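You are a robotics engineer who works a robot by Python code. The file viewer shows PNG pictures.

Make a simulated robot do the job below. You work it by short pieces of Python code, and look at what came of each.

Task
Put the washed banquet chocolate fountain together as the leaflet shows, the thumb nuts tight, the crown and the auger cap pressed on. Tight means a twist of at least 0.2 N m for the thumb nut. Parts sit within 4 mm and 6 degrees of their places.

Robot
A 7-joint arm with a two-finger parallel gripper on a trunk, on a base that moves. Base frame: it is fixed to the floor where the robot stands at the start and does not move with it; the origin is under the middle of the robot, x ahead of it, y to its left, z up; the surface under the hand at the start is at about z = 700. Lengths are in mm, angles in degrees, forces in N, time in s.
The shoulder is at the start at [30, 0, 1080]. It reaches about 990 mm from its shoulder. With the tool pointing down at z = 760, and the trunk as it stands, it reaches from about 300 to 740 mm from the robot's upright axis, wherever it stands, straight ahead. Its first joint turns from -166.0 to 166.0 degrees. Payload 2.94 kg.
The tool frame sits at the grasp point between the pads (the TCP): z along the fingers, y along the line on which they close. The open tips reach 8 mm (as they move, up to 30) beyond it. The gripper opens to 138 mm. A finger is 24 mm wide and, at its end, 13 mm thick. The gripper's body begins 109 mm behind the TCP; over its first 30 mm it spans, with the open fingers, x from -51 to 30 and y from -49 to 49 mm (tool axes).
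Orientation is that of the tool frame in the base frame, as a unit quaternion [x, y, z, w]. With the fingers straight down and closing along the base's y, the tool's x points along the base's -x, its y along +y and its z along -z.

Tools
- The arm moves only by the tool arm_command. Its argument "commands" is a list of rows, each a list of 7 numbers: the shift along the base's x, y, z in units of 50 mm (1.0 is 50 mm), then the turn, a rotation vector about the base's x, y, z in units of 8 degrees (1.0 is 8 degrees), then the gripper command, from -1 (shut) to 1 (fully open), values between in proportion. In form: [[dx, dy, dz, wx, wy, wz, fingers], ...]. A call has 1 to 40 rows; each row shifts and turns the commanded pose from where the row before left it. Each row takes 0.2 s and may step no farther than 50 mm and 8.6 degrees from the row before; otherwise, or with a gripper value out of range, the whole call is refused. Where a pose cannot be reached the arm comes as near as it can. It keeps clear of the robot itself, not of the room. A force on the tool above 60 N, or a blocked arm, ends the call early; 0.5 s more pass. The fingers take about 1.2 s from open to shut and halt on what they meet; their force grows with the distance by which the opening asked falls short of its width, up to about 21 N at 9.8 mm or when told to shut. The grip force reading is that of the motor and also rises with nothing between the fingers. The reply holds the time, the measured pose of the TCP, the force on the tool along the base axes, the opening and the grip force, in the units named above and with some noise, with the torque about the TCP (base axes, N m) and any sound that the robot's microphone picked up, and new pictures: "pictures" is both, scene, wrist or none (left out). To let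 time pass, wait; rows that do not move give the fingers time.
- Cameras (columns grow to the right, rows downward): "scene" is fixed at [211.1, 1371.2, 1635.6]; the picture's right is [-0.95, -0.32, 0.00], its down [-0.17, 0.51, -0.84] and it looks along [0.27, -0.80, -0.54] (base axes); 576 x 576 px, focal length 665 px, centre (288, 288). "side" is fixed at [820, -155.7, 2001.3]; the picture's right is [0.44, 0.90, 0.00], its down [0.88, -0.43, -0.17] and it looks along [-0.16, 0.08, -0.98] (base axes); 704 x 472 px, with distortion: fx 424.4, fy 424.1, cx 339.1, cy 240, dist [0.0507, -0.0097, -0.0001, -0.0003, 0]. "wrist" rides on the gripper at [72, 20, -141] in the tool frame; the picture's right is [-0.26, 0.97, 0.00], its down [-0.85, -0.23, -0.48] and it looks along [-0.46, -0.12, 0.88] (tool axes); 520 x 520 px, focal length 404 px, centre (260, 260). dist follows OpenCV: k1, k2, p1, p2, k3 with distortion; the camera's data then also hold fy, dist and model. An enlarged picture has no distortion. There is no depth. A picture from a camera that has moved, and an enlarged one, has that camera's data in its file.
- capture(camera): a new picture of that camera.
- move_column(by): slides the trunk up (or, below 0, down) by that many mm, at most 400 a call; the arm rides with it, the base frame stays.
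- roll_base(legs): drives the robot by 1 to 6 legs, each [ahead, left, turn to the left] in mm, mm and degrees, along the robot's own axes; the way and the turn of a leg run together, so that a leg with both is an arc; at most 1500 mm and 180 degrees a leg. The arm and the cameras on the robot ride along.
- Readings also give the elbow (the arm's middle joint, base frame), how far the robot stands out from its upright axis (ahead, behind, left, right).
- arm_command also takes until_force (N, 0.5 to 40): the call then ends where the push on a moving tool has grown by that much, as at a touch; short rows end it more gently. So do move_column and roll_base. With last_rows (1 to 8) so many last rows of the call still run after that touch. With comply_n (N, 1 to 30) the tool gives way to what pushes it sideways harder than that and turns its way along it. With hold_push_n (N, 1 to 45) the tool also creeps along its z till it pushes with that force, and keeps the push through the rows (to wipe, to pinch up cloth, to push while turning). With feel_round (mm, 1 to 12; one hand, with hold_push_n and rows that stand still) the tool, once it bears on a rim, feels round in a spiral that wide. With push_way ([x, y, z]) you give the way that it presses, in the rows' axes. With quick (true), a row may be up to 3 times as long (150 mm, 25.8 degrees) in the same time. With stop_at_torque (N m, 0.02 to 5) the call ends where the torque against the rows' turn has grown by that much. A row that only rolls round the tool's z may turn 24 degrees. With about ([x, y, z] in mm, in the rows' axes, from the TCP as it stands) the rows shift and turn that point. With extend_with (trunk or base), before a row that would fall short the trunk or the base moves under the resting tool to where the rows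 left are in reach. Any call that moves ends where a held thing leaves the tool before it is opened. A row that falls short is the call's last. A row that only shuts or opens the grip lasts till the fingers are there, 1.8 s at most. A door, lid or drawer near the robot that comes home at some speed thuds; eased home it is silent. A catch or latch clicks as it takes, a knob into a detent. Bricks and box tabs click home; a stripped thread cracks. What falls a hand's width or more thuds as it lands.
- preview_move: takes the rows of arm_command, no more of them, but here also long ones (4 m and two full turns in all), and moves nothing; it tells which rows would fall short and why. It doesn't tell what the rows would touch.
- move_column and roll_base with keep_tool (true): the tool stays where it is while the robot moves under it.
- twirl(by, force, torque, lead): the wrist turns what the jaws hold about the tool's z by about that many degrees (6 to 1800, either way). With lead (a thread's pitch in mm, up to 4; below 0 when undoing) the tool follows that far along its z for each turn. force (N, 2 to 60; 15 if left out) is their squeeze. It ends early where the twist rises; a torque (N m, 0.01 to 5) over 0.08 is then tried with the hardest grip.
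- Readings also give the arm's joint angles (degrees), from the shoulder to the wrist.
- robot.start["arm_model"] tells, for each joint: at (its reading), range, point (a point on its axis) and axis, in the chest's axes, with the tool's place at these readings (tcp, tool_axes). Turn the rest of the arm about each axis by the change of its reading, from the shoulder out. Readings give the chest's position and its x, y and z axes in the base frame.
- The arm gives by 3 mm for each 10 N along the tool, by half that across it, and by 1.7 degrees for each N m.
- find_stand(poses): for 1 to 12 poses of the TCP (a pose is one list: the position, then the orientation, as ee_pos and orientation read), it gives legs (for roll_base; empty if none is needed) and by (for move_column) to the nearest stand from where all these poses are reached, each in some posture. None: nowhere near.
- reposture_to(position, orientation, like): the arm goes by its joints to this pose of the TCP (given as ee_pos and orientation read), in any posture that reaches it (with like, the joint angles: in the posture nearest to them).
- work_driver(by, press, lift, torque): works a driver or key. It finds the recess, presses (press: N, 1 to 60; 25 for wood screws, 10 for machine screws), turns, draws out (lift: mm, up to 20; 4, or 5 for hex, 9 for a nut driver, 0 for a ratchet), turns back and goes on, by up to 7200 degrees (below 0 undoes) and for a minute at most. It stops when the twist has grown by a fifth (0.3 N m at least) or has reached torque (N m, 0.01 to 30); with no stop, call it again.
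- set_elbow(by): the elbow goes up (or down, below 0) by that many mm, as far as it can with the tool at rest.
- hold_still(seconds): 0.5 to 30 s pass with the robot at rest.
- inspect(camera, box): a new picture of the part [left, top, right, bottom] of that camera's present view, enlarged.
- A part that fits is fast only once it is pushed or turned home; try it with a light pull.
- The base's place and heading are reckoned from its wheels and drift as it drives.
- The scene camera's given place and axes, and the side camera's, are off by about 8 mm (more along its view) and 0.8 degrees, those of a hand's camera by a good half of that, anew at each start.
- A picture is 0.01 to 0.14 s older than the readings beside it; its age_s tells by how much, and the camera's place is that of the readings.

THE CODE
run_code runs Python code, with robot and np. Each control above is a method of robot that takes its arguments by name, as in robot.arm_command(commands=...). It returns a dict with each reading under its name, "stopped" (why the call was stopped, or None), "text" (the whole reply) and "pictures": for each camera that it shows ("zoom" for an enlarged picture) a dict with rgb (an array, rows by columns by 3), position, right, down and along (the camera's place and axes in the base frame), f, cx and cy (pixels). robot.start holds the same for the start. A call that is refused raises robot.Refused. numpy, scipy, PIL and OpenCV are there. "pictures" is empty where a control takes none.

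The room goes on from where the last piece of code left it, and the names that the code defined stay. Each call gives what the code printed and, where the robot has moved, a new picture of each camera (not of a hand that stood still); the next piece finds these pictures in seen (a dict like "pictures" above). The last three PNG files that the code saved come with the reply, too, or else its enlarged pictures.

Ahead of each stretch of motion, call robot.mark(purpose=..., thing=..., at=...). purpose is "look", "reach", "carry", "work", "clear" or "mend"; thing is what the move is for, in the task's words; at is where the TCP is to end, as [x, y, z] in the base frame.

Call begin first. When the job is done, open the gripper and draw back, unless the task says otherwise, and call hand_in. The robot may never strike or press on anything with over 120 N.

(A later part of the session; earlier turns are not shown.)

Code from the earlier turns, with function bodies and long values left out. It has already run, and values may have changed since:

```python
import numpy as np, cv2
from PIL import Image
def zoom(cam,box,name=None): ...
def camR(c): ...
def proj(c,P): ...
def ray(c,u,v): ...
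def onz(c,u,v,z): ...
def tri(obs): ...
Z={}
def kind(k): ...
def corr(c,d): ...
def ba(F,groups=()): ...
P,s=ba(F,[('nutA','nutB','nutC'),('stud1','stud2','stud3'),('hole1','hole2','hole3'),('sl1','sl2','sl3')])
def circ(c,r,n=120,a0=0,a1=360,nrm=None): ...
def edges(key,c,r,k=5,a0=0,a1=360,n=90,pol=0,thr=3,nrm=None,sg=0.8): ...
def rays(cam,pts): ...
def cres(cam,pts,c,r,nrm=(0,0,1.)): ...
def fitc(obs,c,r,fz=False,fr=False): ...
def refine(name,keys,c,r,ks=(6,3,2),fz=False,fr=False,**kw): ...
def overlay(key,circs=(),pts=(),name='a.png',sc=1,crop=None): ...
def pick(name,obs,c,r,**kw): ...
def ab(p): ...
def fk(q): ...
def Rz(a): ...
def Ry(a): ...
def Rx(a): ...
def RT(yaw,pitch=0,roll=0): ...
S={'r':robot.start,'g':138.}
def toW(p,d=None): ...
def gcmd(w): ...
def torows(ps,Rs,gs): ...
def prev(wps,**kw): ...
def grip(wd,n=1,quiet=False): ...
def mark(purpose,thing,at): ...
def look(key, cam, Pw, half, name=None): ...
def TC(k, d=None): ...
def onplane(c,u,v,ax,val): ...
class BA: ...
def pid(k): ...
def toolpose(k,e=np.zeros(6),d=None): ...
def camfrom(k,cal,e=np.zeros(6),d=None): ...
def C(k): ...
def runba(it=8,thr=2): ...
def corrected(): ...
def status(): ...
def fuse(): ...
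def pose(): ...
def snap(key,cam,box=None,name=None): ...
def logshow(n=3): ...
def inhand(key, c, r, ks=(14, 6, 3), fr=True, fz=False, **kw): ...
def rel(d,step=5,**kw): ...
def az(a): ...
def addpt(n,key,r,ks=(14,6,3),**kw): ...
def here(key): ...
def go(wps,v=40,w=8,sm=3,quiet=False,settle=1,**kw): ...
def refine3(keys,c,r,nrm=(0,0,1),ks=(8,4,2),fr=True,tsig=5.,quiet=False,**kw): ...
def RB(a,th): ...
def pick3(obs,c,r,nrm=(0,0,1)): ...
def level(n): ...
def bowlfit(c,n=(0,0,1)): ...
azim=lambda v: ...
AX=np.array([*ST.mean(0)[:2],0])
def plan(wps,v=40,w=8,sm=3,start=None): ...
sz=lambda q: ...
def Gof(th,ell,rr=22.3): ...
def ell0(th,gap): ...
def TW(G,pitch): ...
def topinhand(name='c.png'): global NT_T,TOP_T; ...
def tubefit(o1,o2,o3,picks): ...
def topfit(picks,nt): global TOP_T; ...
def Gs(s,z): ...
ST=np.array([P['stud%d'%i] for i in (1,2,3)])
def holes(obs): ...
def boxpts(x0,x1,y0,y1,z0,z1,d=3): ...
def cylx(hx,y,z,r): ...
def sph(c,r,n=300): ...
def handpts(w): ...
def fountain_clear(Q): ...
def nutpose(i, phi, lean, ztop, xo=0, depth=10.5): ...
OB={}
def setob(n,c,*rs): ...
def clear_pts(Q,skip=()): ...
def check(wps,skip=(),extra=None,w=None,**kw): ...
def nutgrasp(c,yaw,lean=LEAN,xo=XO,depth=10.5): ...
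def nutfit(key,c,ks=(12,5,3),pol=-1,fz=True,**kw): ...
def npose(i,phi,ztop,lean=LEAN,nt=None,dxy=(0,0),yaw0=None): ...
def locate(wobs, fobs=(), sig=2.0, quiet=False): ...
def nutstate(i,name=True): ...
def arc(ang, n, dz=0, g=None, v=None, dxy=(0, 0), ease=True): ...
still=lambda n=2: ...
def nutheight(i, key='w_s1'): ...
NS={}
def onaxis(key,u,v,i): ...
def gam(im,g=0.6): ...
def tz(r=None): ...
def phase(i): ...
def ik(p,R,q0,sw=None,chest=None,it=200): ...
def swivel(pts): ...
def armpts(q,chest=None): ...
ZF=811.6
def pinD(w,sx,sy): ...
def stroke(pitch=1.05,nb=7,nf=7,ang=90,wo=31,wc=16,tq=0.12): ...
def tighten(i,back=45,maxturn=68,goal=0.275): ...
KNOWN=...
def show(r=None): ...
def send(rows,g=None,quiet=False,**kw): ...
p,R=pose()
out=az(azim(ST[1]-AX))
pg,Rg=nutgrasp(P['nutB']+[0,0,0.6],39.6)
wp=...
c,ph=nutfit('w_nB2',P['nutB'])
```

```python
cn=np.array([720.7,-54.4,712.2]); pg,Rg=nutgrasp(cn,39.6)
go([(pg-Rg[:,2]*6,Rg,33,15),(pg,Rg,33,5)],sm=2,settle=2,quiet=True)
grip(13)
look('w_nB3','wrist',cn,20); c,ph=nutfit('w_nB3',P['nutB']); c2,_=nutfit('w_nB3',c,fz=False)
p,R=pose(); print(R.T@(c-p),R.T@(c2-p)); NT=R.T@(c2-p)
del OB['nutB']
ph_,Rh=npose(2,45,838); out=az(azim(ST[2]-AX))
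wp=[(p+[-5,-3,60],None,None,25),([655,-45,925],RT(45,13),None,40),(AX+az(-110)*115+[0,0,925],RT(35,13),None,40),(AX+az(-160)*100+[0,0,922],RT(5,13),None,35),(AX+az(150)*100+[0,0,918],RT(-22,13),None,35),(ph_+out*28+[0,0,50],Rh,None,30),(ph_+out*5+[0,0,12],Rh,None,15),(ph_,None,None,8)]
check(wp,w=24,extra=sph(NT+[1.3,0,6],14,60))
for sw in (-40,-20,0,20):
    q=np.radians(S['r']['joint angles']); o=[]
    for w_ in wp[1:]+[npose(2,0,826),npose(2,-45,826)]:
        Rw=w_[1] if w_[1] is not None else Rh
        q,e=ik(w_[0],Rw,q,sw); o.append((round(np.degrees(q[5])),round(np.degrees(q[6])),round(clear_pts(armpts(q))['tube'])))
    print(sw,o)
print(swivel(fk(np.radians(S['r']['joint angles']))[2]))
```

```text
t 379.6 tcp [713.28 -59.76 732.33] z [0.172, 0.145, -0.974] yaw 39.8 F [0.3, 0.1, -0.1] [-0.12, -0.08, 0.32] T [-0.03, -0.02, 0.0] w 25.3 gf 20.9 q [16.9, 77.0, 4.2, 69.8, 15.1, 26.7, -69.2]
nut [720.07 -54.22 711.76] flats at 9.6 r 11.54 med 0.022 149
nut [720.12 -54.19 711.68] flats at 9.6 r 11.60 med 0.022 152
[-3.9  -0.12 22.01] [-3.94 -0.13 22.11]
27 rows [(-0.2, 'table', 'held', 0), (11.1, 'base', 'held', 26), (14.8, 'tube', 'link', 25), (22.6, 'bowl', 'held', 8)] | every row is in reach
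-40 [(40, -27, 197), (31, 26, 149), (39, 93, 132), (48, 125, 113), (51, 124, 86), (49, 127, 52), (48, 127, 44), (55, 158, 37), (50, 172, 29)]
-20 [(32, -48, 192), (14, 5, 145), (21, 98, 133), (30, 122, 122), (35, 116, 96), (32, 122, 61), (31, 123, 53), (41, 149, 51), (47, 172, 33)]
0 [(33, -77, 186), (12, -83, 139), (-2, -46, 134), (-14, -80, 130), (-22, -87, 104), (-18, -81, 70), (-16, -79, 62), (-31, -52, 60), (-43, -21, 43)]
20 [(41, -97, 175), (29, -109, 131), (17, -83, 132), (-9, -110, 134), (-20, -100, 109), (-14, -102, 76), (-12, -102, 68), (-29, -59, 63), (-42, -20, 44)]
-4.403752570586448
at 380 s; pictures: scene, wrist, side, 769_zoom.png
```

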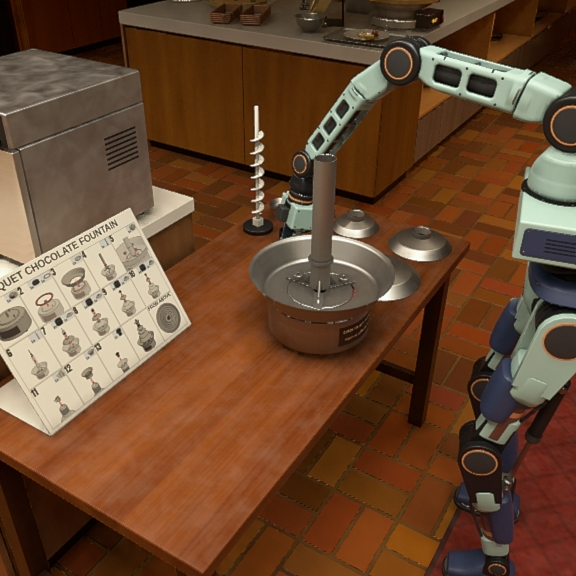

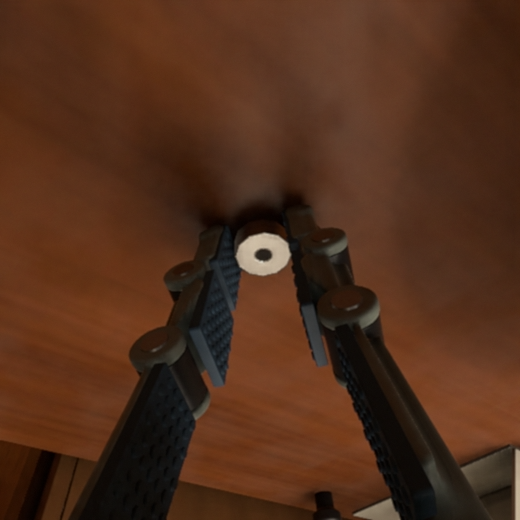

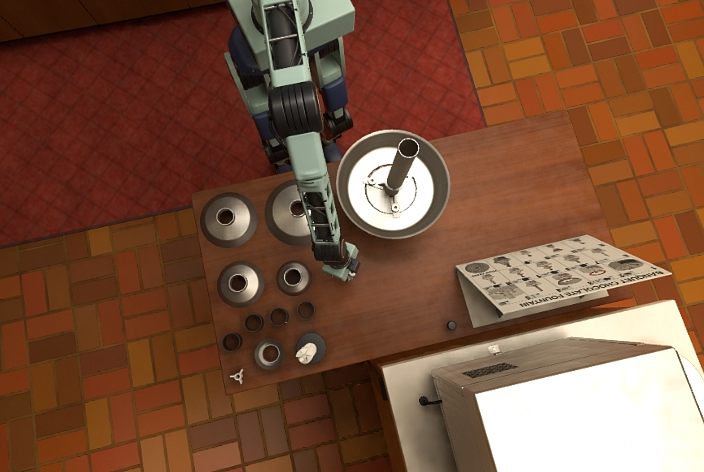

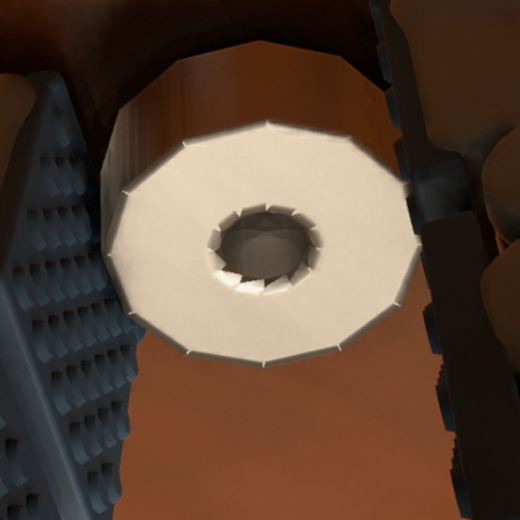

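```python
wp=[(w_[0],w_[1],None,min(w_[3],30)) for w_ in wp]
mark('carry','thumb nut',ph_-[0,0,8])
go(wp,settle=2); print(S['r']['elbow'],clear_pts(armpts(np.radians(S['r']['joint angles'])))['tube'])
look('w_s1','wrist',ST[2]+[0,0,8],25,'a.png'); look('sc_s1','scene',ST[2]+[0,0,8],25); overlay('sc_s1',name='c.png',sc=3,crop=(188,200,388,380))
N1=np.r_[ST[0][:2],826.0]; N2=np.r_[ST[1][:2],825.7]
look('w_s2','wrist',N1,18); look('w_s3','wrist',N2,18)
Image.fromarray(np.hstack([Z['w_s2']['rgb'],Z['w_s3']['rgb']])).save('b.png')
```

```text
t 385.9 tcp [536.42 213.53 859.15] z [0.189, -0.117, -0.975] yaw -31.8 F [0.1, 0.8, -1.6] [0.32, 0.09, -0.65] T [0.01, 0.02, -0.04] w 25.3 gf 21.0 q [-59.7, 55.5, -38.4, 115.0, 60.8, 21.8, 10.6]
[281.1, 301.4, 1405.4] 74.17210411208762
at 386 s; pictures: scene, wrist, side, a.png, c.png, b.png
```

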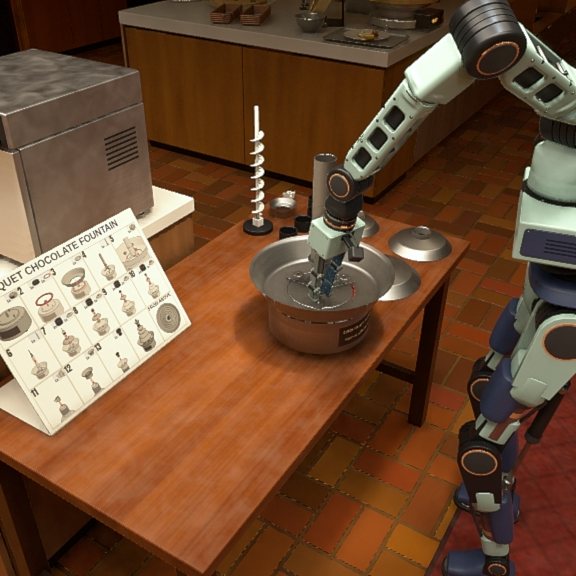

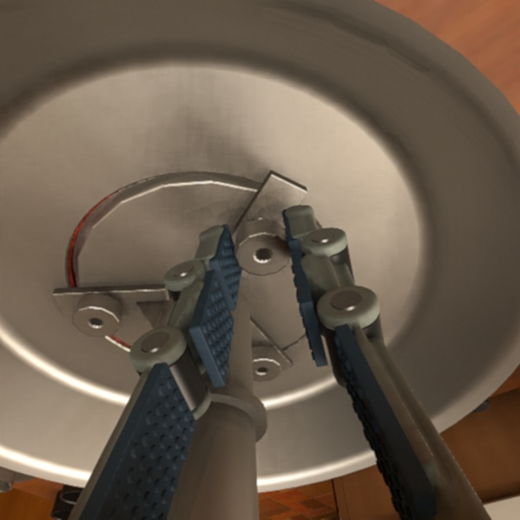

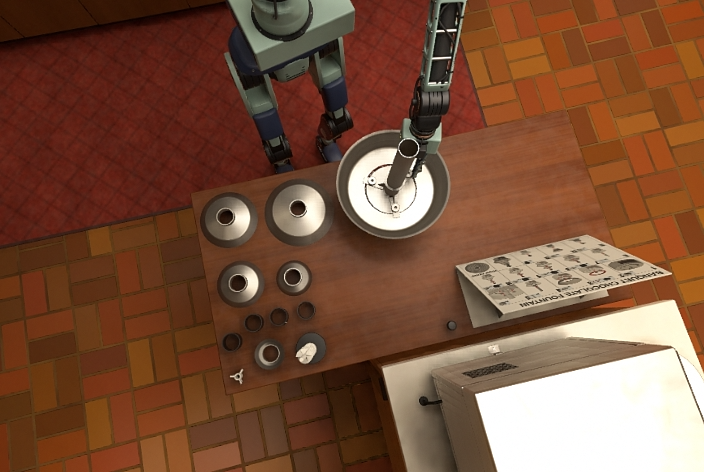

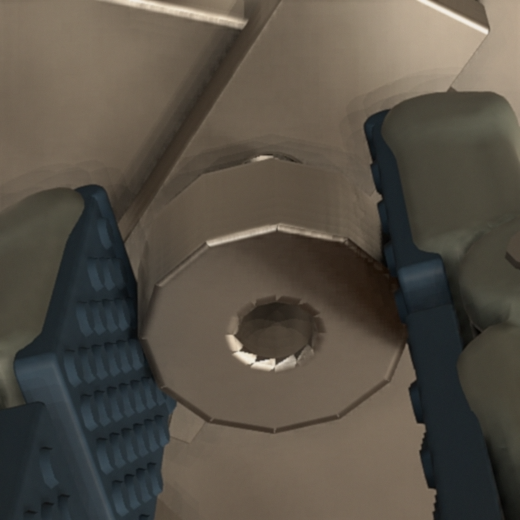

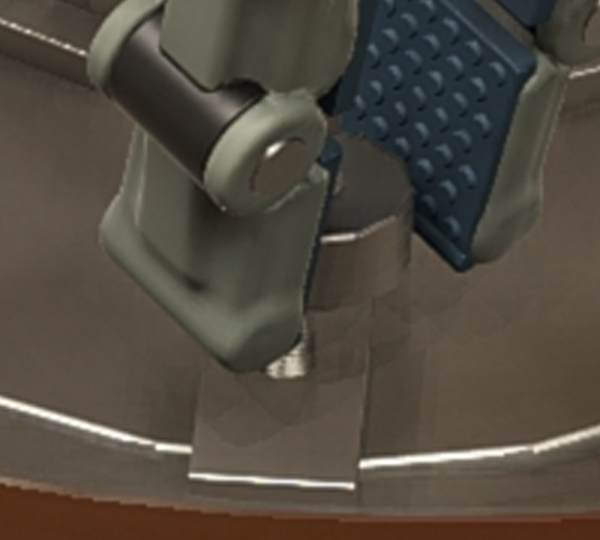

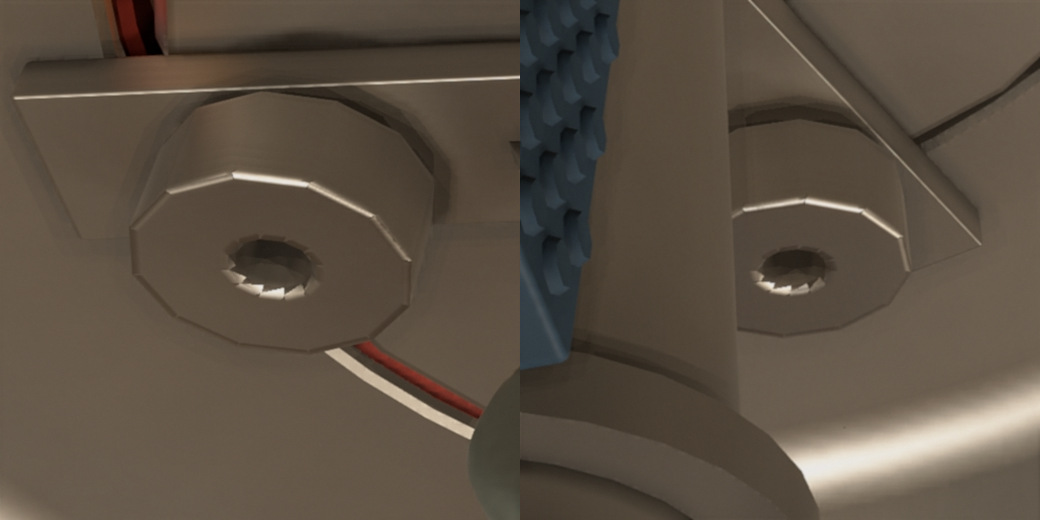

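```python
p,R=locate([('w_s2',N1,271,266),('w_s3',N2,274,270),('w_s1',np.array([529.2,231.0,ZF]),489,30)],[('sc_s1',pinD(25.3,1,1),282,256.7)])
c,ph=nutfit('w_s1',p+R@np.array([-3.3,0,21]),ks=(8,5,3),pol=0,fz=True); print('in tool',R.T@(c-p),'nut-stud',c-ST[2])
overlay('sc_s1',[(c,11.7),(c-[0,0,10.1],12.2),(np.r_[ST[2][:2],ZF],3),(np.r_[c[:2],ZF],3)],name='c.png',sc=3,crop=(188,200,388,380)); overlay('w_s1',[(c,11.7),(np.r_[ST[2][:2],ZF],4)],name='a.png')
```

```text
pose error [ -6.89  -7.1  -10.14  -2.27  -1.49   4.12] res [ 11.66  -3.92   7.26  21.18 -31.18 -35.78  34.3   29.27] sd [0.13 0.14 0.19]
nut [537.15 202.03 829.63] flats at 2.7 r 11.69 med 0.068 89
in tool [-3.39  0.06 21.02] nut-stud [-6.54 -5.79 11.17]
at 386 s; pictures: c.png, a.png
```

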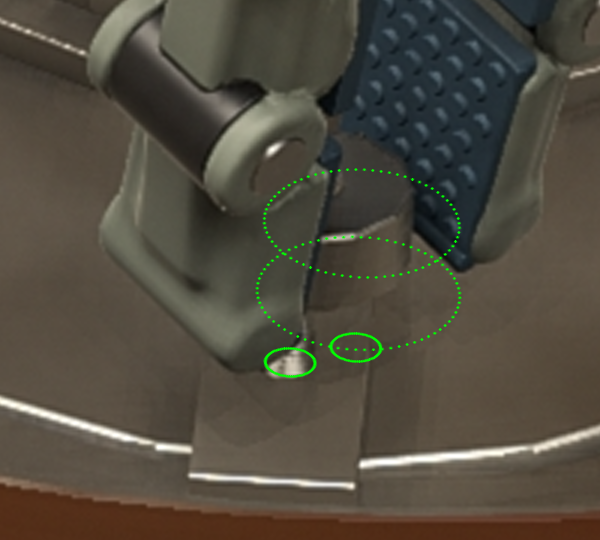

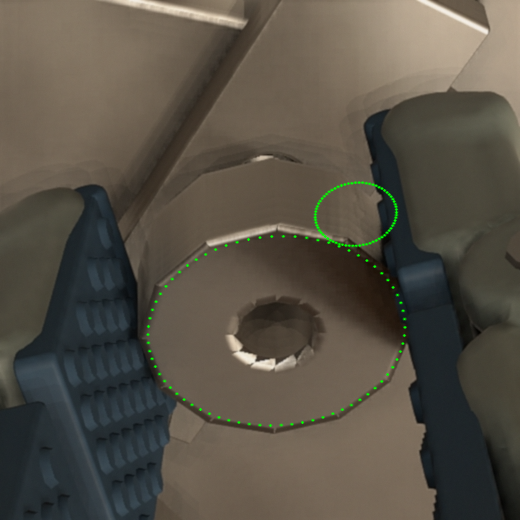

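```python
p,R=locate([('w_s2',N1,271,266),('w_s3',N2,274,270),('w_s1',np.array([547.7,234.9,ZF]),489,30)],[('sc_s1',pinD(25.3,1,1),282,256.7)])
X=p+R@np.array([-3.3,0,21]); cam=C('w_s1'); d=ray(cam,275,330); c=cam['position']+d*((X-cam['position'])@d); print('in tool',R.T@(c-p),'nut-stud',c-ST[2])
overlay('sc_s1',[(c,11.7),(c-[0,0,10.1],12.2),(np.r_[ST[2][:2],ZF],3),(np.r_[c[:2],ZF],3)],name='c.png',sc=3,crop=(188,200,388,380)); overlay('w_s1',[(c,11.7),(np.r_[ST[2][:2],ZF],4)],name='a.png')
```

```text
pose error [-1.31 -0.73 -0.78  0.02  0.08  0.14] res [ 1.41  1.35 -1.59 -0.72  0.95 -0.57 -2.01  0.24] sd [0.13 0.15 0.19]
in tool [-2.93  0.02 21.19] nut-stud [-2.16  1.04 19.9 ]
at 386 s; pictures: c.png, a.png
```

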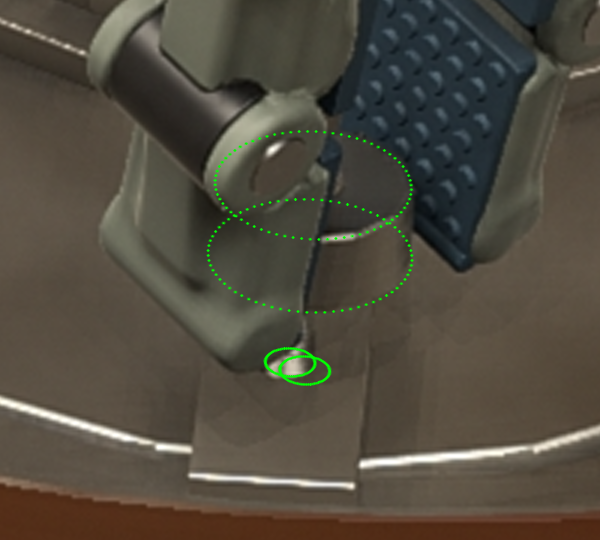

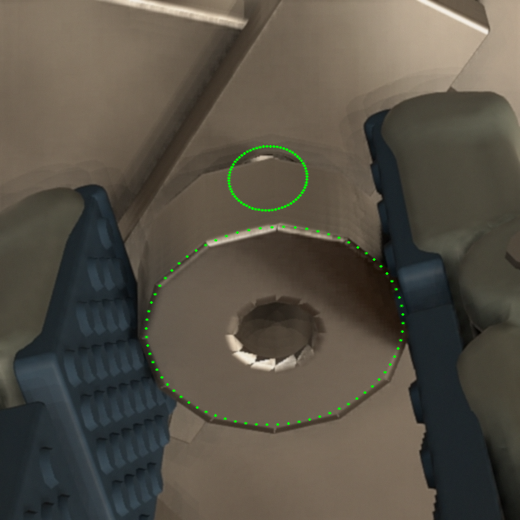

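```python
NT=np.array([-2.7,0,20.7])
rel([2.1,-1.0,-5],step=4,quiet=True)
r=rel([0,0,-8],step=1.5,until_force=3)
look('w_s1','wrist',ST[2]+[0,0,6],25,'a.png'); p,R=pose(); print(p+R@NT-ST[2])
if r['stopped'] and (p+R@NT-ST[2])[2]<13.5:
    mark('work','thumb nut',p)
    rel([0,0,-1.5],step=2,quiet=True)
    rows,_=arc(-90,12,dz=-0.4); r=send(rows+still(2),stop_at_torque=0.15)
    r=send([[0,0,2.5/50,0,0,0,gcmd(S['g'])]]+still(3))
    look('w_s1','wrist',ST[2]+[0,0,6],25,'b.png'); look('sc_s1','scene',ST[2]+[0,0,8],25); overlay('sc_s1',name='c.png',sc=3,crop=(188,200,388,380))
    print(S['r']['elbow'],clear_pts(armpts(np.radians(S['r']['joint angles'])))['tube'])
```

```text
>> ["stopped in row 2: the force on the tool changed by as much as was asked; the commanded pose now lies on the row's line, as far along as the tool got"]
t 387.7 tcp [538.54 212.84 853.17] z [0.188, -0.117, -0.975] yaw -31.8 F [0.0, -0.7, -0.7]  T [0.01, 0.01, 0.01] w 25.3 gf 20.4 q [-58.8, 56.2, -37.5, 114.4, 61.2, 21.3, 10.1]
[ 0.99  1.2  15.12]
at 388 s; pictures: scene, wrist, side, a.png
```

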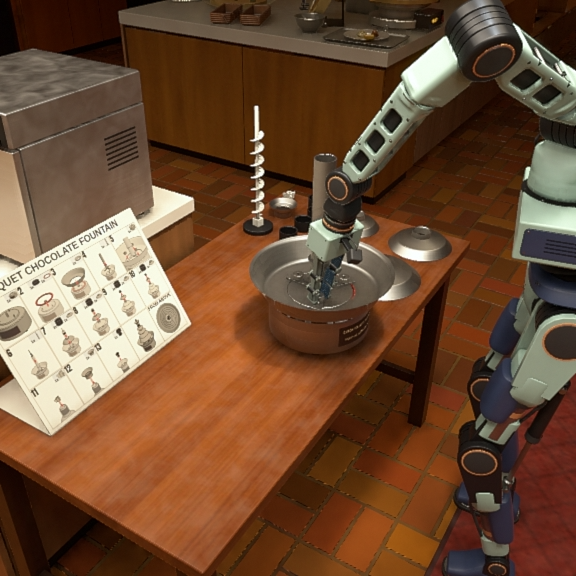

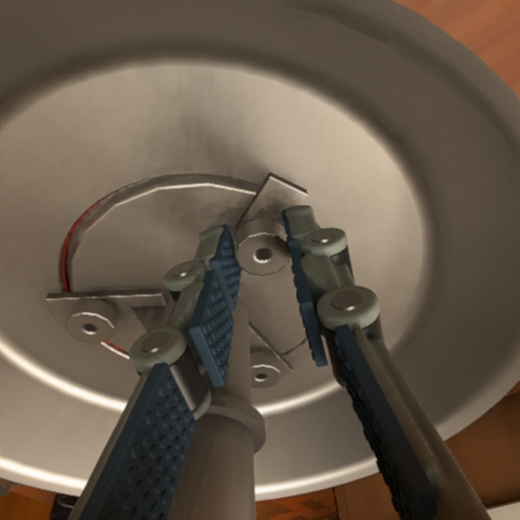

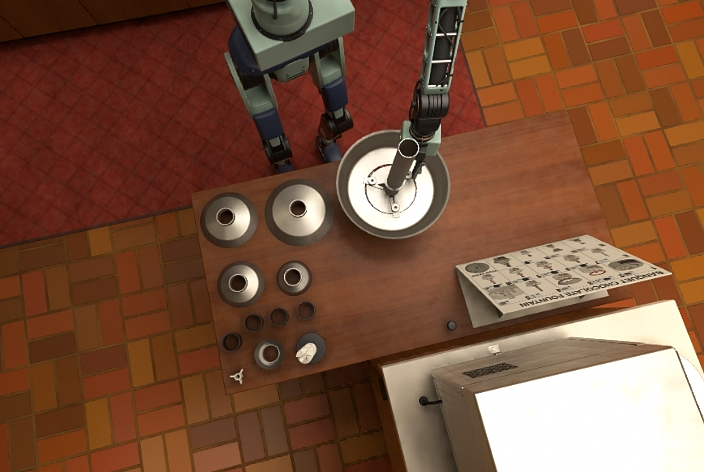

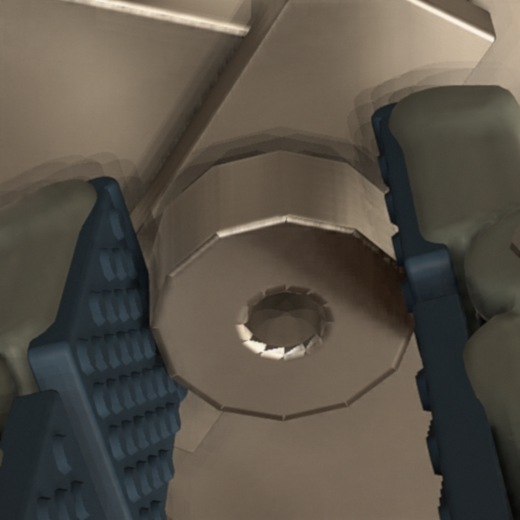

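```python
look('sc_s1','scene',ST[2]+[0,0,8],25); look('w_s2','wrist',N1,18); look('w_s3','wrist',N2,18)
Image.fromarray(np.hstack([Z['w_s2']['rgb'],Z['w_s3']['rgb']])).save('b.png'); overlay('sc_s1',name='c.png',sc=3,crop=(188,200,388,380))
```

```text
at 388 s; pictures: b.png, c.png
```

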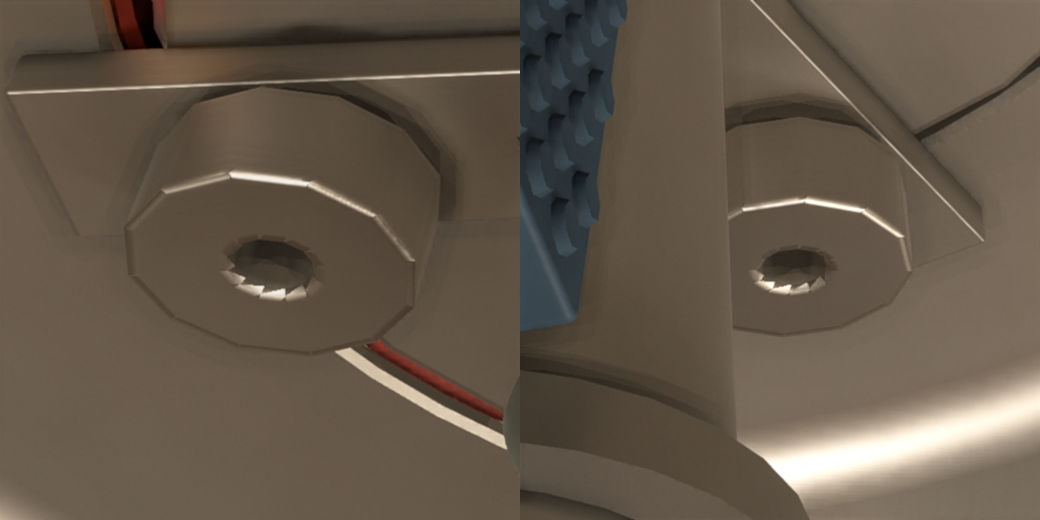

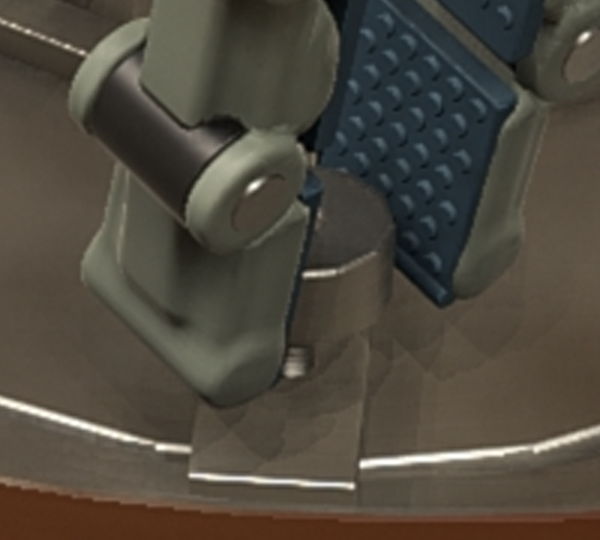

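```python
p,R=locate([('w_s2',N1,271,266),('w_s3',N2,274,269),('w_s1',np.array([547.7,234.9,ZF]),495,39)],[('sc_s1',pinD(25.3,1,1),188+263/3,200+204/3)])
cam=C('w_s1'); d=ray(cam,284,320)
for zt in (19.5,20.5,21.5):
    c=onplane(TC('w_s1'),284,320,2,zt); print(c,p+R@c-ST[2])
c=p+R@onplane(TC('w_s1'),284,320,2,20.5)
overlay('sc_s1',[(c,11.7),(c-[0,0,10.1],12.2),(np.r_[ST[2][:2],ZF],3),(np.r_[c[:2],ZF],3)],name='c.png',sc=3,crop=(188,200,388,380)); overlay('w_s1',[(c,11.7),(c-[0,0,10.1],12.2)],name='a.png')
```

```text
pose error [-1.19 -0.93 -0.77  0.02  0.09  0.13] res [ 1.86  1.33 -1.99 -0.42  0.77 -1.25 -1.62  0.99] sd [0.13 0.15 0.19]
[-2.15  0.21 19.5 ] [-0.8   0.9  15.39]
[-2.65  0.07 20.5 ] [-0.26  0.41 14.52]
[-3.16 -0.06 21.5 ] [ 0.27 -0.08 13.66]
at 388 s; pictures: c.png, a.png
```

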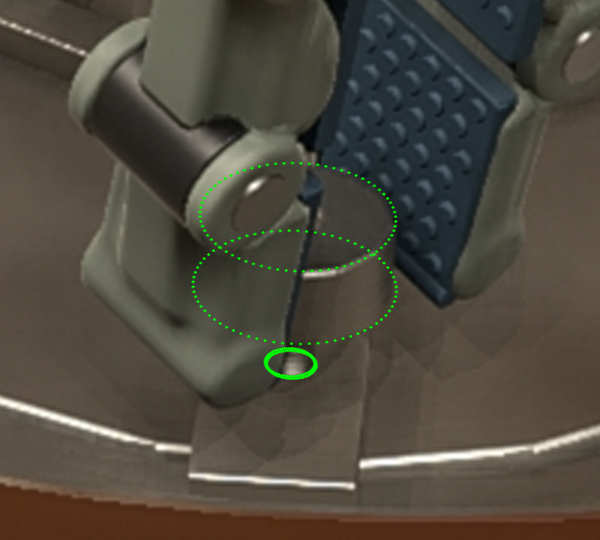

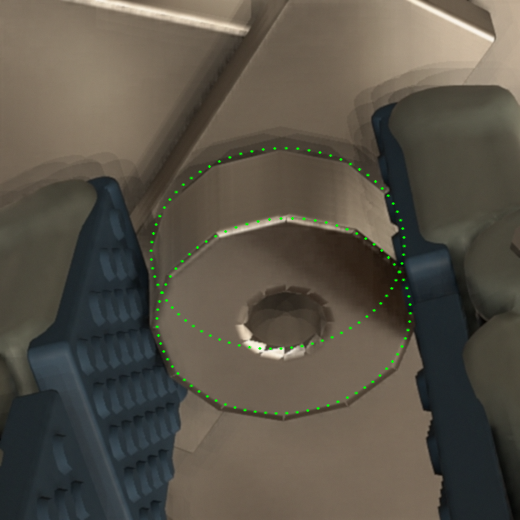

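```python
r=rel([0.1,-0.2,-6],step=1.2,until_force=4)
p,R=pose(); print(p+R@NT-ST[2])
look('w_s1','wrist',ST[2]+[0,0,6],25,'a.png'); look('sc_s1','scene',ST[2]+[0,0,8],25); overlay('sc_s1',name='c.png',sc=3,crop=(188,200,388,380))
```

```text
>> ["stopped in row 4: the force on the tool changed by as much as was asked; the commanded pose now lies on the row's line, as far along as the tool got"]
t 389.0 tcp [537.76 212.42 850.59] z [0.188, -0.118, -0.975] yaw -31.8 F [-0.1, -0.3, 0.1]  T [-0.06, 0.04, 0.0] w 25.3 gf 21.0 q [-58.6, 56.4, -37.2, 114.3, 61.3, 21.0, 10.0]
[ 0.2   0.78 12.55]
at 389 s; pictures: scene, wrist, side, a.png, c.png
```

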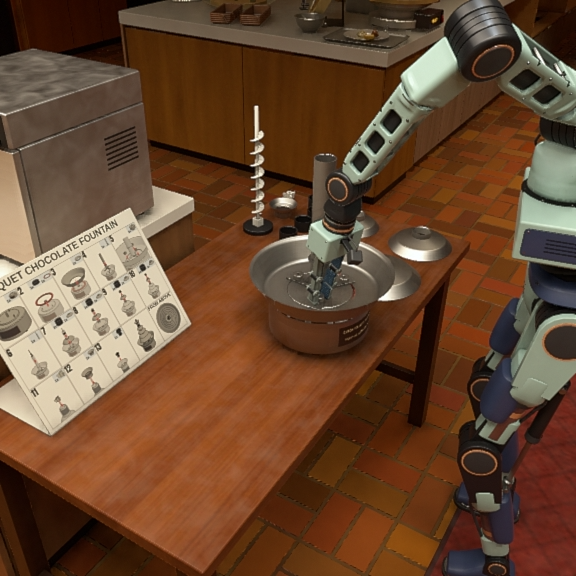

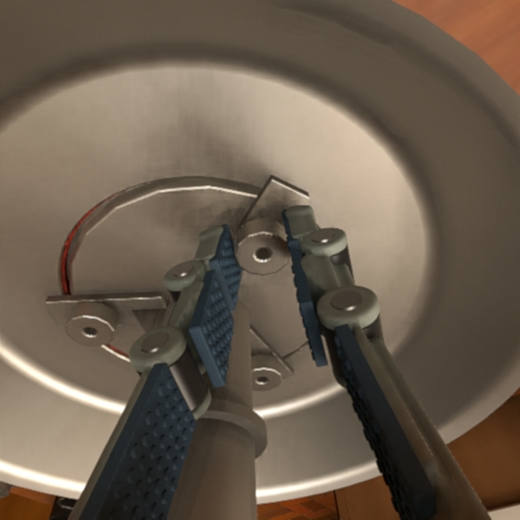

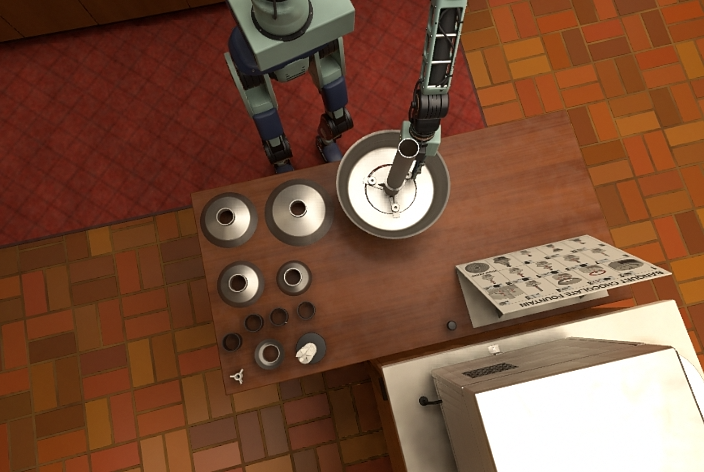

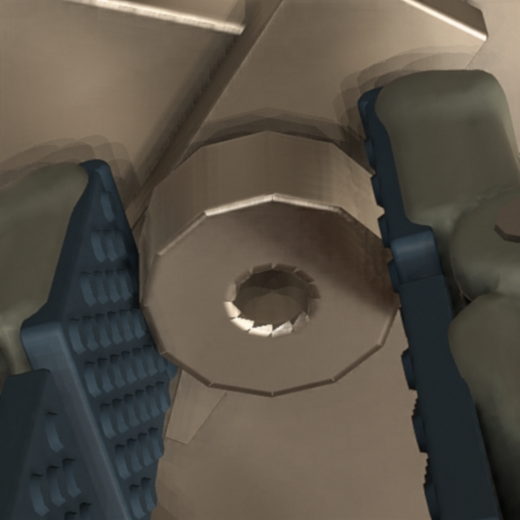

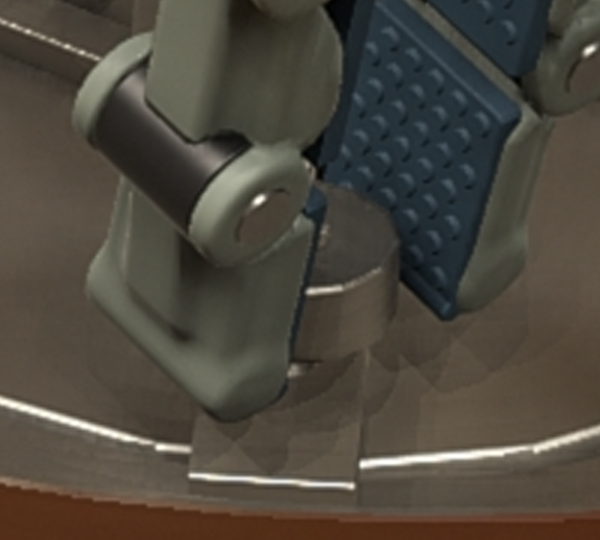

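```python
mark('work','thumb nut',p)
rel([0,0,-1.5],step=2,quiet=True)
rows,_=arc(-90,12,dz=-0.4); r=send(rows+still(2),stop_at_torque=0.15)
r=send([[0,0,2.5/50,0,0,0,gcmd(S['g'])]]+still(3))
look('w_s1','wrist',ST[2]+[0,0,6],25,'b.png'); look('sc_s1','scene',ST[2]+[0,0,8],25); overlay('sc_s1',name='c.png',sc=3,crop=(188,200,388,380))
print(S['r']['elbow'],clear_pts(armpts(np.radians(S['r']['joint angles'])))['tube'])
```

```text
t 392.2 tcp [548.39 214.64 850.41] z [-0.123, -0.191, -0.974] yaw -122.1 F [-1.5, -3.0, 2.8] [-1.52, -1.94, 2.56] T [-0.07, 0.03, 0.01] w 25.3 gf 20.9 q [-63.6, 76.3, -58.5, 93.5, 61.4, 61.9, 107.2]
t 393.1 tcp [548.31 214.5  850.43] z [-0.121, -0.19, -0.974] yaw -122.0 F [-0.7, -1.5, -2.7] [0.0, -1.07, -2.68] T [-0.01, 0.03, -0.04] w 25.3 gf 21.1 q [-63.7, 76.2, -58.5, 93.8, 61.5, 61.7, 107.0]
[286.8, 350.5, 1293.2] 57.386597822591945
at 393 s; pictures: scene, wrist, side, b.png, c.png
```

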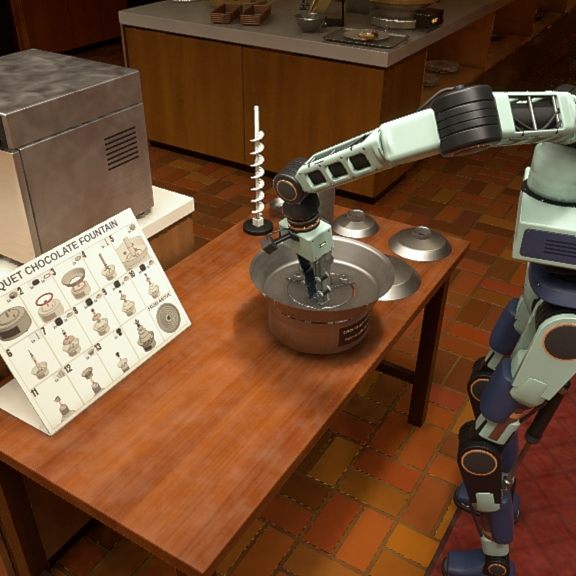

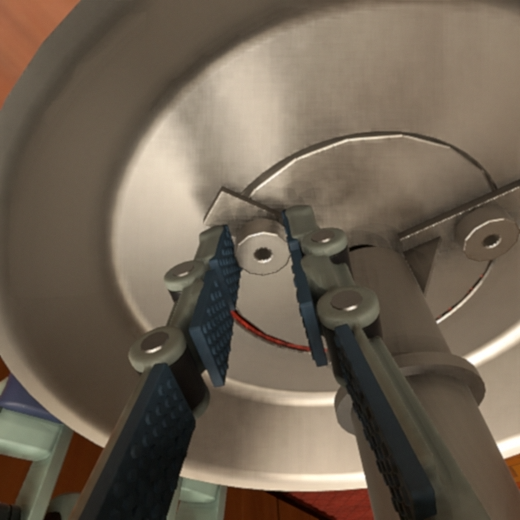

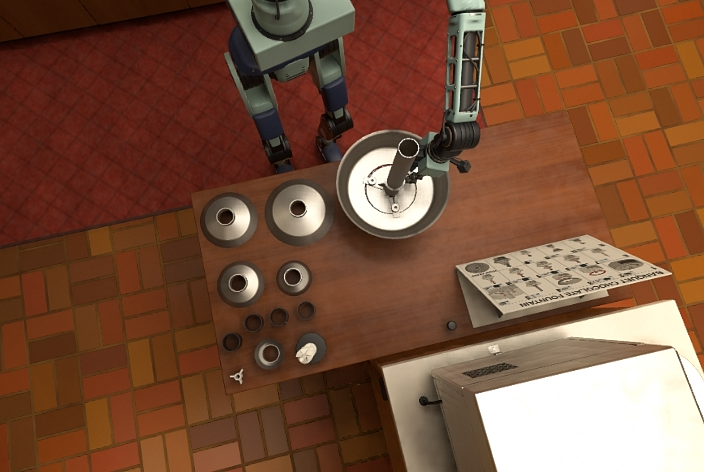

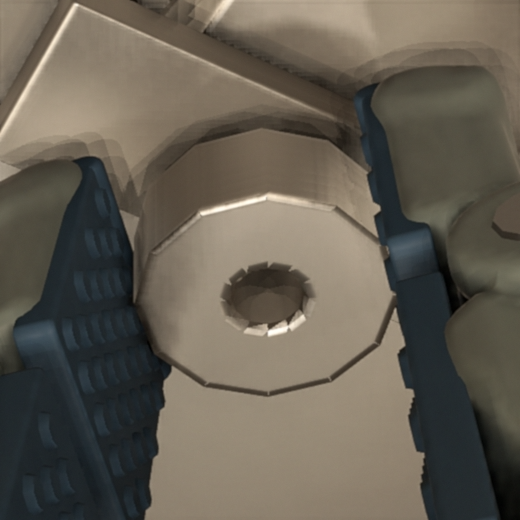

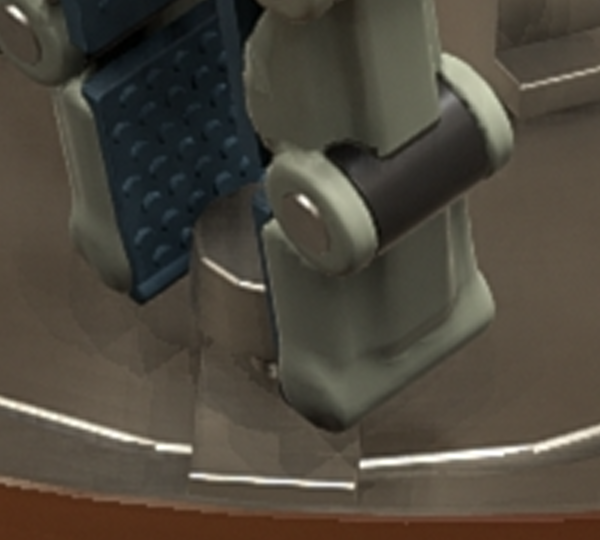

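```python
import inspect as _i
print(NS, S['g']); show()
```

```text
{'ref': array([508.33, 107.68, 844.3 ]), 'v': array([ -3.14,   7.11, -19.18]), 'n': 22, 'start': (array([514.55,  97.86, 844.65]), array([[-0.02, -1.  , -0.  ],
       [-0.97,  0.02,  0.22],
       [-0.22,  0.01, -0.97]])), 'z': np.float64(845.1117581822612), 'F': array([0.9, 0.1, 0.5])} 13
t 393.1 tcp [548.31 214.5  850.43] z [-0.121, -0.19, -0.974] yaw -122.0 F [-0.7, -1.5, -2.7] [0.0, -1.07, -2.68] T [-0.01, 0.03, -0.04] w 25.3 gf 21.1 q [-63.7, 76.2, -58.5, 93.8, 61.5, 61.7, 107.0]
at 393 s; pictures: none, as the robot has not moved
```

```python
mark('work','thumb nut',ST[2]*[1,1,0]+[0,0,846])
rel([0,0,-1.3],step=3,quiet=True)
pf,Rf=pose(); NS.update(z=pf[2],v=Rf@NT,n=1,F=np.zeros(3)); print(pf,NS['v'])
for k in range(8):
    r=stroke(ang=90,nb=7,nf=7)
    if r['stopped'] or tz()>0.09: break
look('w_s1','wrist',ST[2]+[0,0,6],30,png=True)
```

```text
[548.29 214.47 850.52] [ -3.88  -6.15 -19.57]
2 t 398.3 ez 0.0 | grip F [-1.1, -2.6, -0.3] w 25.4 | end F [-2.4, -4.9, -0.6] twist 0.02 w 25.4 z 850.2 q 9.7 [61.4, 62.2, 107.3] 
3 t 403.4 ez 0.0 | grip F [-0.8, -0.4, -0.3] w 25.2 | end F [-1.3, -2.9, 1.0] twist 0.04 w 25.2 z 850.1 q 10.7 [62.2, 62.6, 106.9] 
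4 t 408.2 ez -0.1 | grip F [1.4, 0.1, 0.6] w 25.0 | end F [-2.2, -1.3, 0.1] twist 0.04 w 25.0 z 850.7 q 8.3 [62.6, 62.4, 106.5] 
5 t 413.0 ez -0.6 | grip F [0.0, -0.9, 0.2] w 24.7 | end F [-2.0, -1.0, 0.1] twist 0.04 w 24.7 z 851.1 q 8.4 [62.2, 62.5, 106.4] 
6 t 417.7 ez -0.9 | grip F [0.5, -0.3, 0.2] w 24.5 | end F [-2.7, 0.5, 0.3] twist 0.03 w 24.5 z 849.0 q 7.4 [63.2, 63.0, 106.2] 
7 t 422.4 ez 0.1 | grip F [-0.1, -0.1, -0.2] w 24.8 | end F [-2.7, 0.5, 3.4] twist -0.03 w 23.0 z 850.1 q 6.6 [63.4, 63.0, 106.2] 
8 t 427.4 ez -0.7 | grip F [-0.5, 0.5, 0.2] w 23.2 | end F [-2.1, -1.0, -0.6] twist 0.01 w 23.2 z 848.4 q 6.4 [63.5, 63.2, 105.8] 
9 t 432.0 ez 0.1 | grip F [-0.3, 1.1, -0.6] w 23.2 | end F [-1.6, -0.5, 0.1] twist 0.02 w 23.2 z 848.8 q 5.3 [64.0, 63.7, 105.6] 
Traceback (most recent call last):
  File "code104", line 7, in <module>
    look('w_s1','wrist',ST[2]+[0,0,6],30,png=True)
    ~~~~^^^^^^^^^^^^^^^^^^^^^^^^^^^^^^^^^^^^^^^^^^
TypeError: look() got an unexpected keyword argument 'png'
at 432 s; pictures: scene, wrist, side
```

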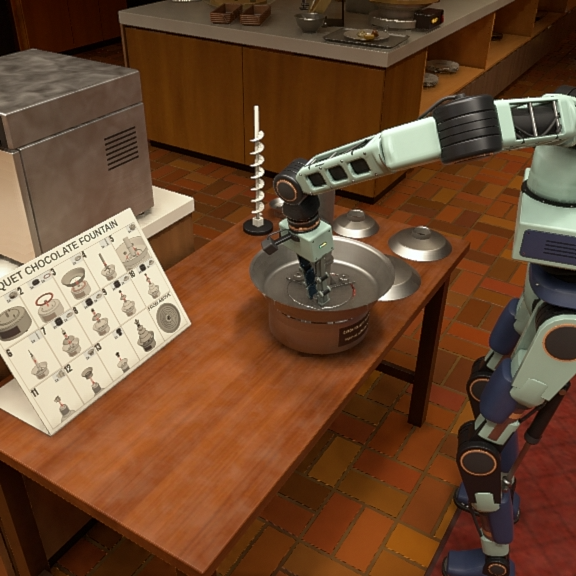

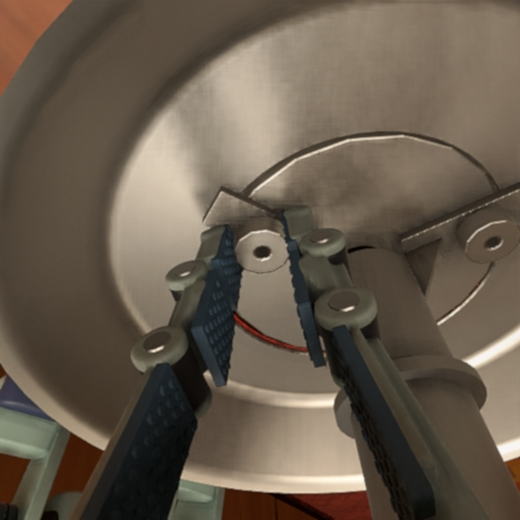

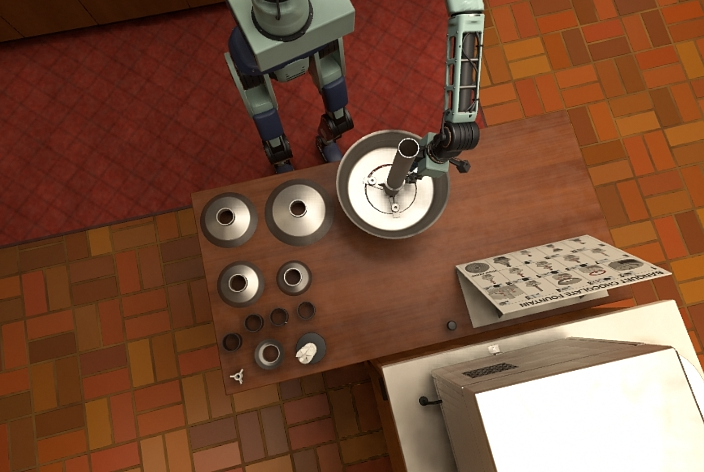

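```python
for k in range(10):
    r=stroke(ang=90,nb=7,nf=7 if NS['n']<13 else 12)
    if r['stopped'] or tz()>0.09: break
look('w_s1','wrist',ST[2]+[0,0,6],30)
```

```text
10 t 437.2 ez -0.2 | grip F [1.1, 0.6, 0.4] w 23.1 | end F [-3.0, -1.0, -0.2] twist 0.02 w 23.1 z 849.3 q 5.0 [63.9, 63.5, 105.8] 
11 t 441.8 ez -0.7 | grip F [0.8, -0.9, 1.0] w 23.2 | end F [-2.1, 0.6, 0.2] twist 0.07 w 23.2 z 847.3 q 4.7 [64.9, 63.7, 105.2] 
12 t 446.4 ez 0.3 | grip F [-0.6, 0.4, -0.4] w 23.2 | end F [-2.6, -0.1, 1.6] twist 0.01 w 23.2 z 848.2 q 4.2 [64.8, 64.1, 105.4] 
13 t 451.2 ez -0.3 | grip F [0.7, -0.7, 0.4] w 23.1 | end F [-2.3, -0.3, -0.5] twist 0.02 w 23.1 z 847.9 q 4.0 [64.7, 63.6, 105.3] 
14 t 456.9 ez -0.3 | grip F [-0.1, -0.5, 0.2] w 23.4 | end F [-1.8, -2.0, -0.4] twist -0.01 w 23.4 z 847.4 q 3.2 [64.9, 64.0, 105.6] 
15 t 463.1 ez -0.2 | grip F [-1.5, 0.6, -0.4] w 23.2 | end F [-2.6, -1.6, 0.3] twist 0.05 w 23.2 z 847.2 q 3.5 [65.4, 64.3, 105.1] 
16 t 469.2 ez -0.2 | grip F [0.1, 0.5, 0.3] w 23.3 | end F [-2.4, -1.6, 0.1] twist 0.04 w 23.3 z 846.8 q 3.2 [65.3, 64.5, 105.4] 
   >> ['stopped in row 10: the torque grew by the amount asked; the commanded pose is now the measured one']
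17 t 474.4 ez -0.1 | grip F [0.2, 1.0, 0.1] w 23.2 | end F [-0.8, 1.0, 0.8] twist -0.08 w 23.2 z 848.0 q 3.2 [63.9, 55.8, 82.4] stopped in row 10: the torque grew by the amount asked; the commanded pose is now the measured one
at 474 s; pictures: scene, wrist, side, 881_zoom.png
```

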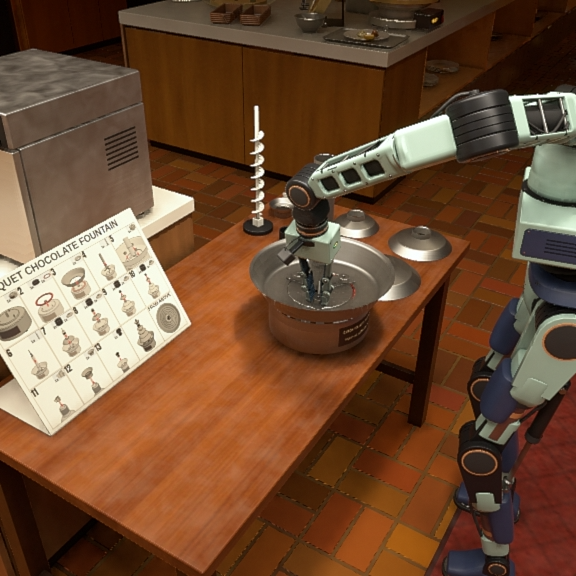

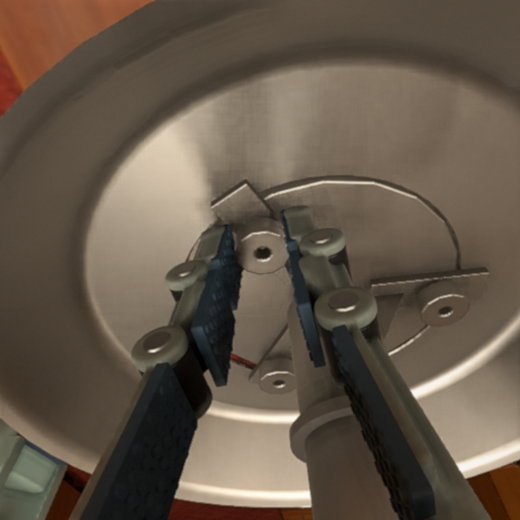

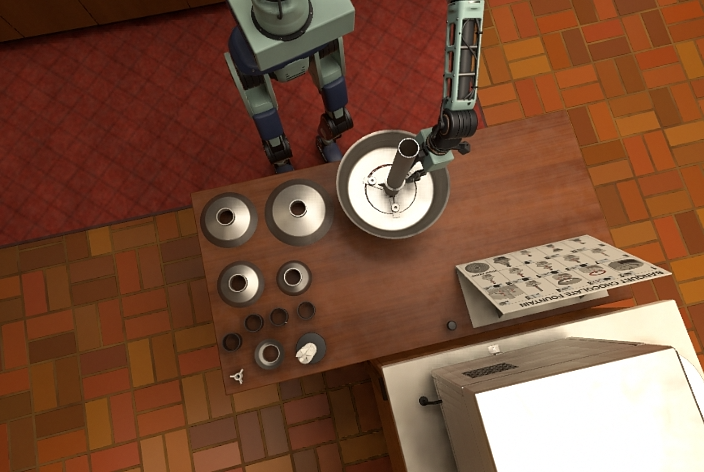

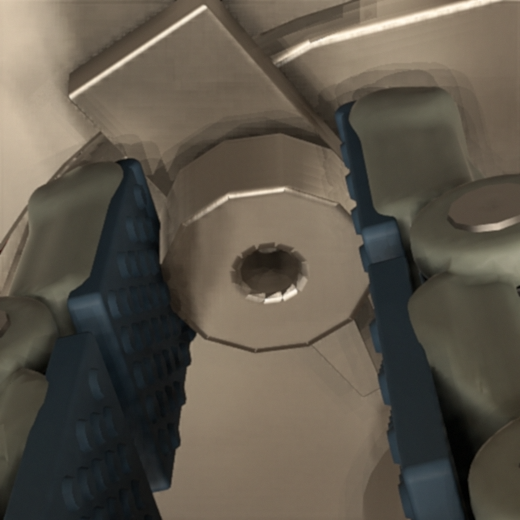

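```python
show(); p,R=pose(); c,ph=nutfit('w_s1',p+R@NT,ks=(10,5,3),pol=0,fz=False); print(c,ph,N1,N2)
tighten(2,back=45); show()
look('w_s2','wrist',ST[2]+[0,0,6],30)
```

```text
t 474.4 tcp [545.73 215.51 848.02] z [-0.031, -0.221, -0.975] yaw -97.3 F [-0.8, 1.0, 0.8]  T [0.04, -0.05, -0.09] w 23.2 gf 13.0 q [-68.3, 76.3, -59.3, 98.3, 63.9, 55.8, 82.4]
nut [544.98 208.97 829.26] flats at 15.0 r 15.28 med 0.059 130
[544.98 208.97 829.26] 14.954117105193871 [514.04 107.82 826.  ] [615.09 131.96 825.7 ]
nut [545.11 207.96 827.56] flats at 15.3 r 11.67 med 0.072 128
w 23.2
nut [544.17 208.1  827.74] flats at 10.0 r 11.62 med 0.100 97
  turned 24 twist 0.15 nut moved 5.3 (mod 30) w 23.8 [0.34, -0.37, 0.39] 
nut [543.67 207.65 827.08] flats at 17.8 r 11.61 med 0.108 143
  turned 32 twist 0.22 nut moved 22.1 (mod 30) w 23.8 [0.61, -0.49, 0.1] 
nut [543.6  208.26 827.3 ] flats at 17.4 r 11.66 med 0.077 135
  turned 38 twist 0.25 nut moved 0.4 (mod 30) w 24.2 [1.52, 0.81, 0.26] 
t 483.5 tcp [543.86 216.39 846.89] z [-0.004, -0.222, -0.975] yaw -89.4 F [0.3, 0.0, 0.8] [1.52, 0.81, 0.26] T [0.03, 0.01, 0.26] w 24.2 gf 20.7 q [-68.8, 75.1, -58.0, 99.9, 63.6, 52.7, 74.6]
at 484 s; pictures: scene, wrist, side, 895_zoom.png, 899_zoom.png, 901_zoom.png
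```

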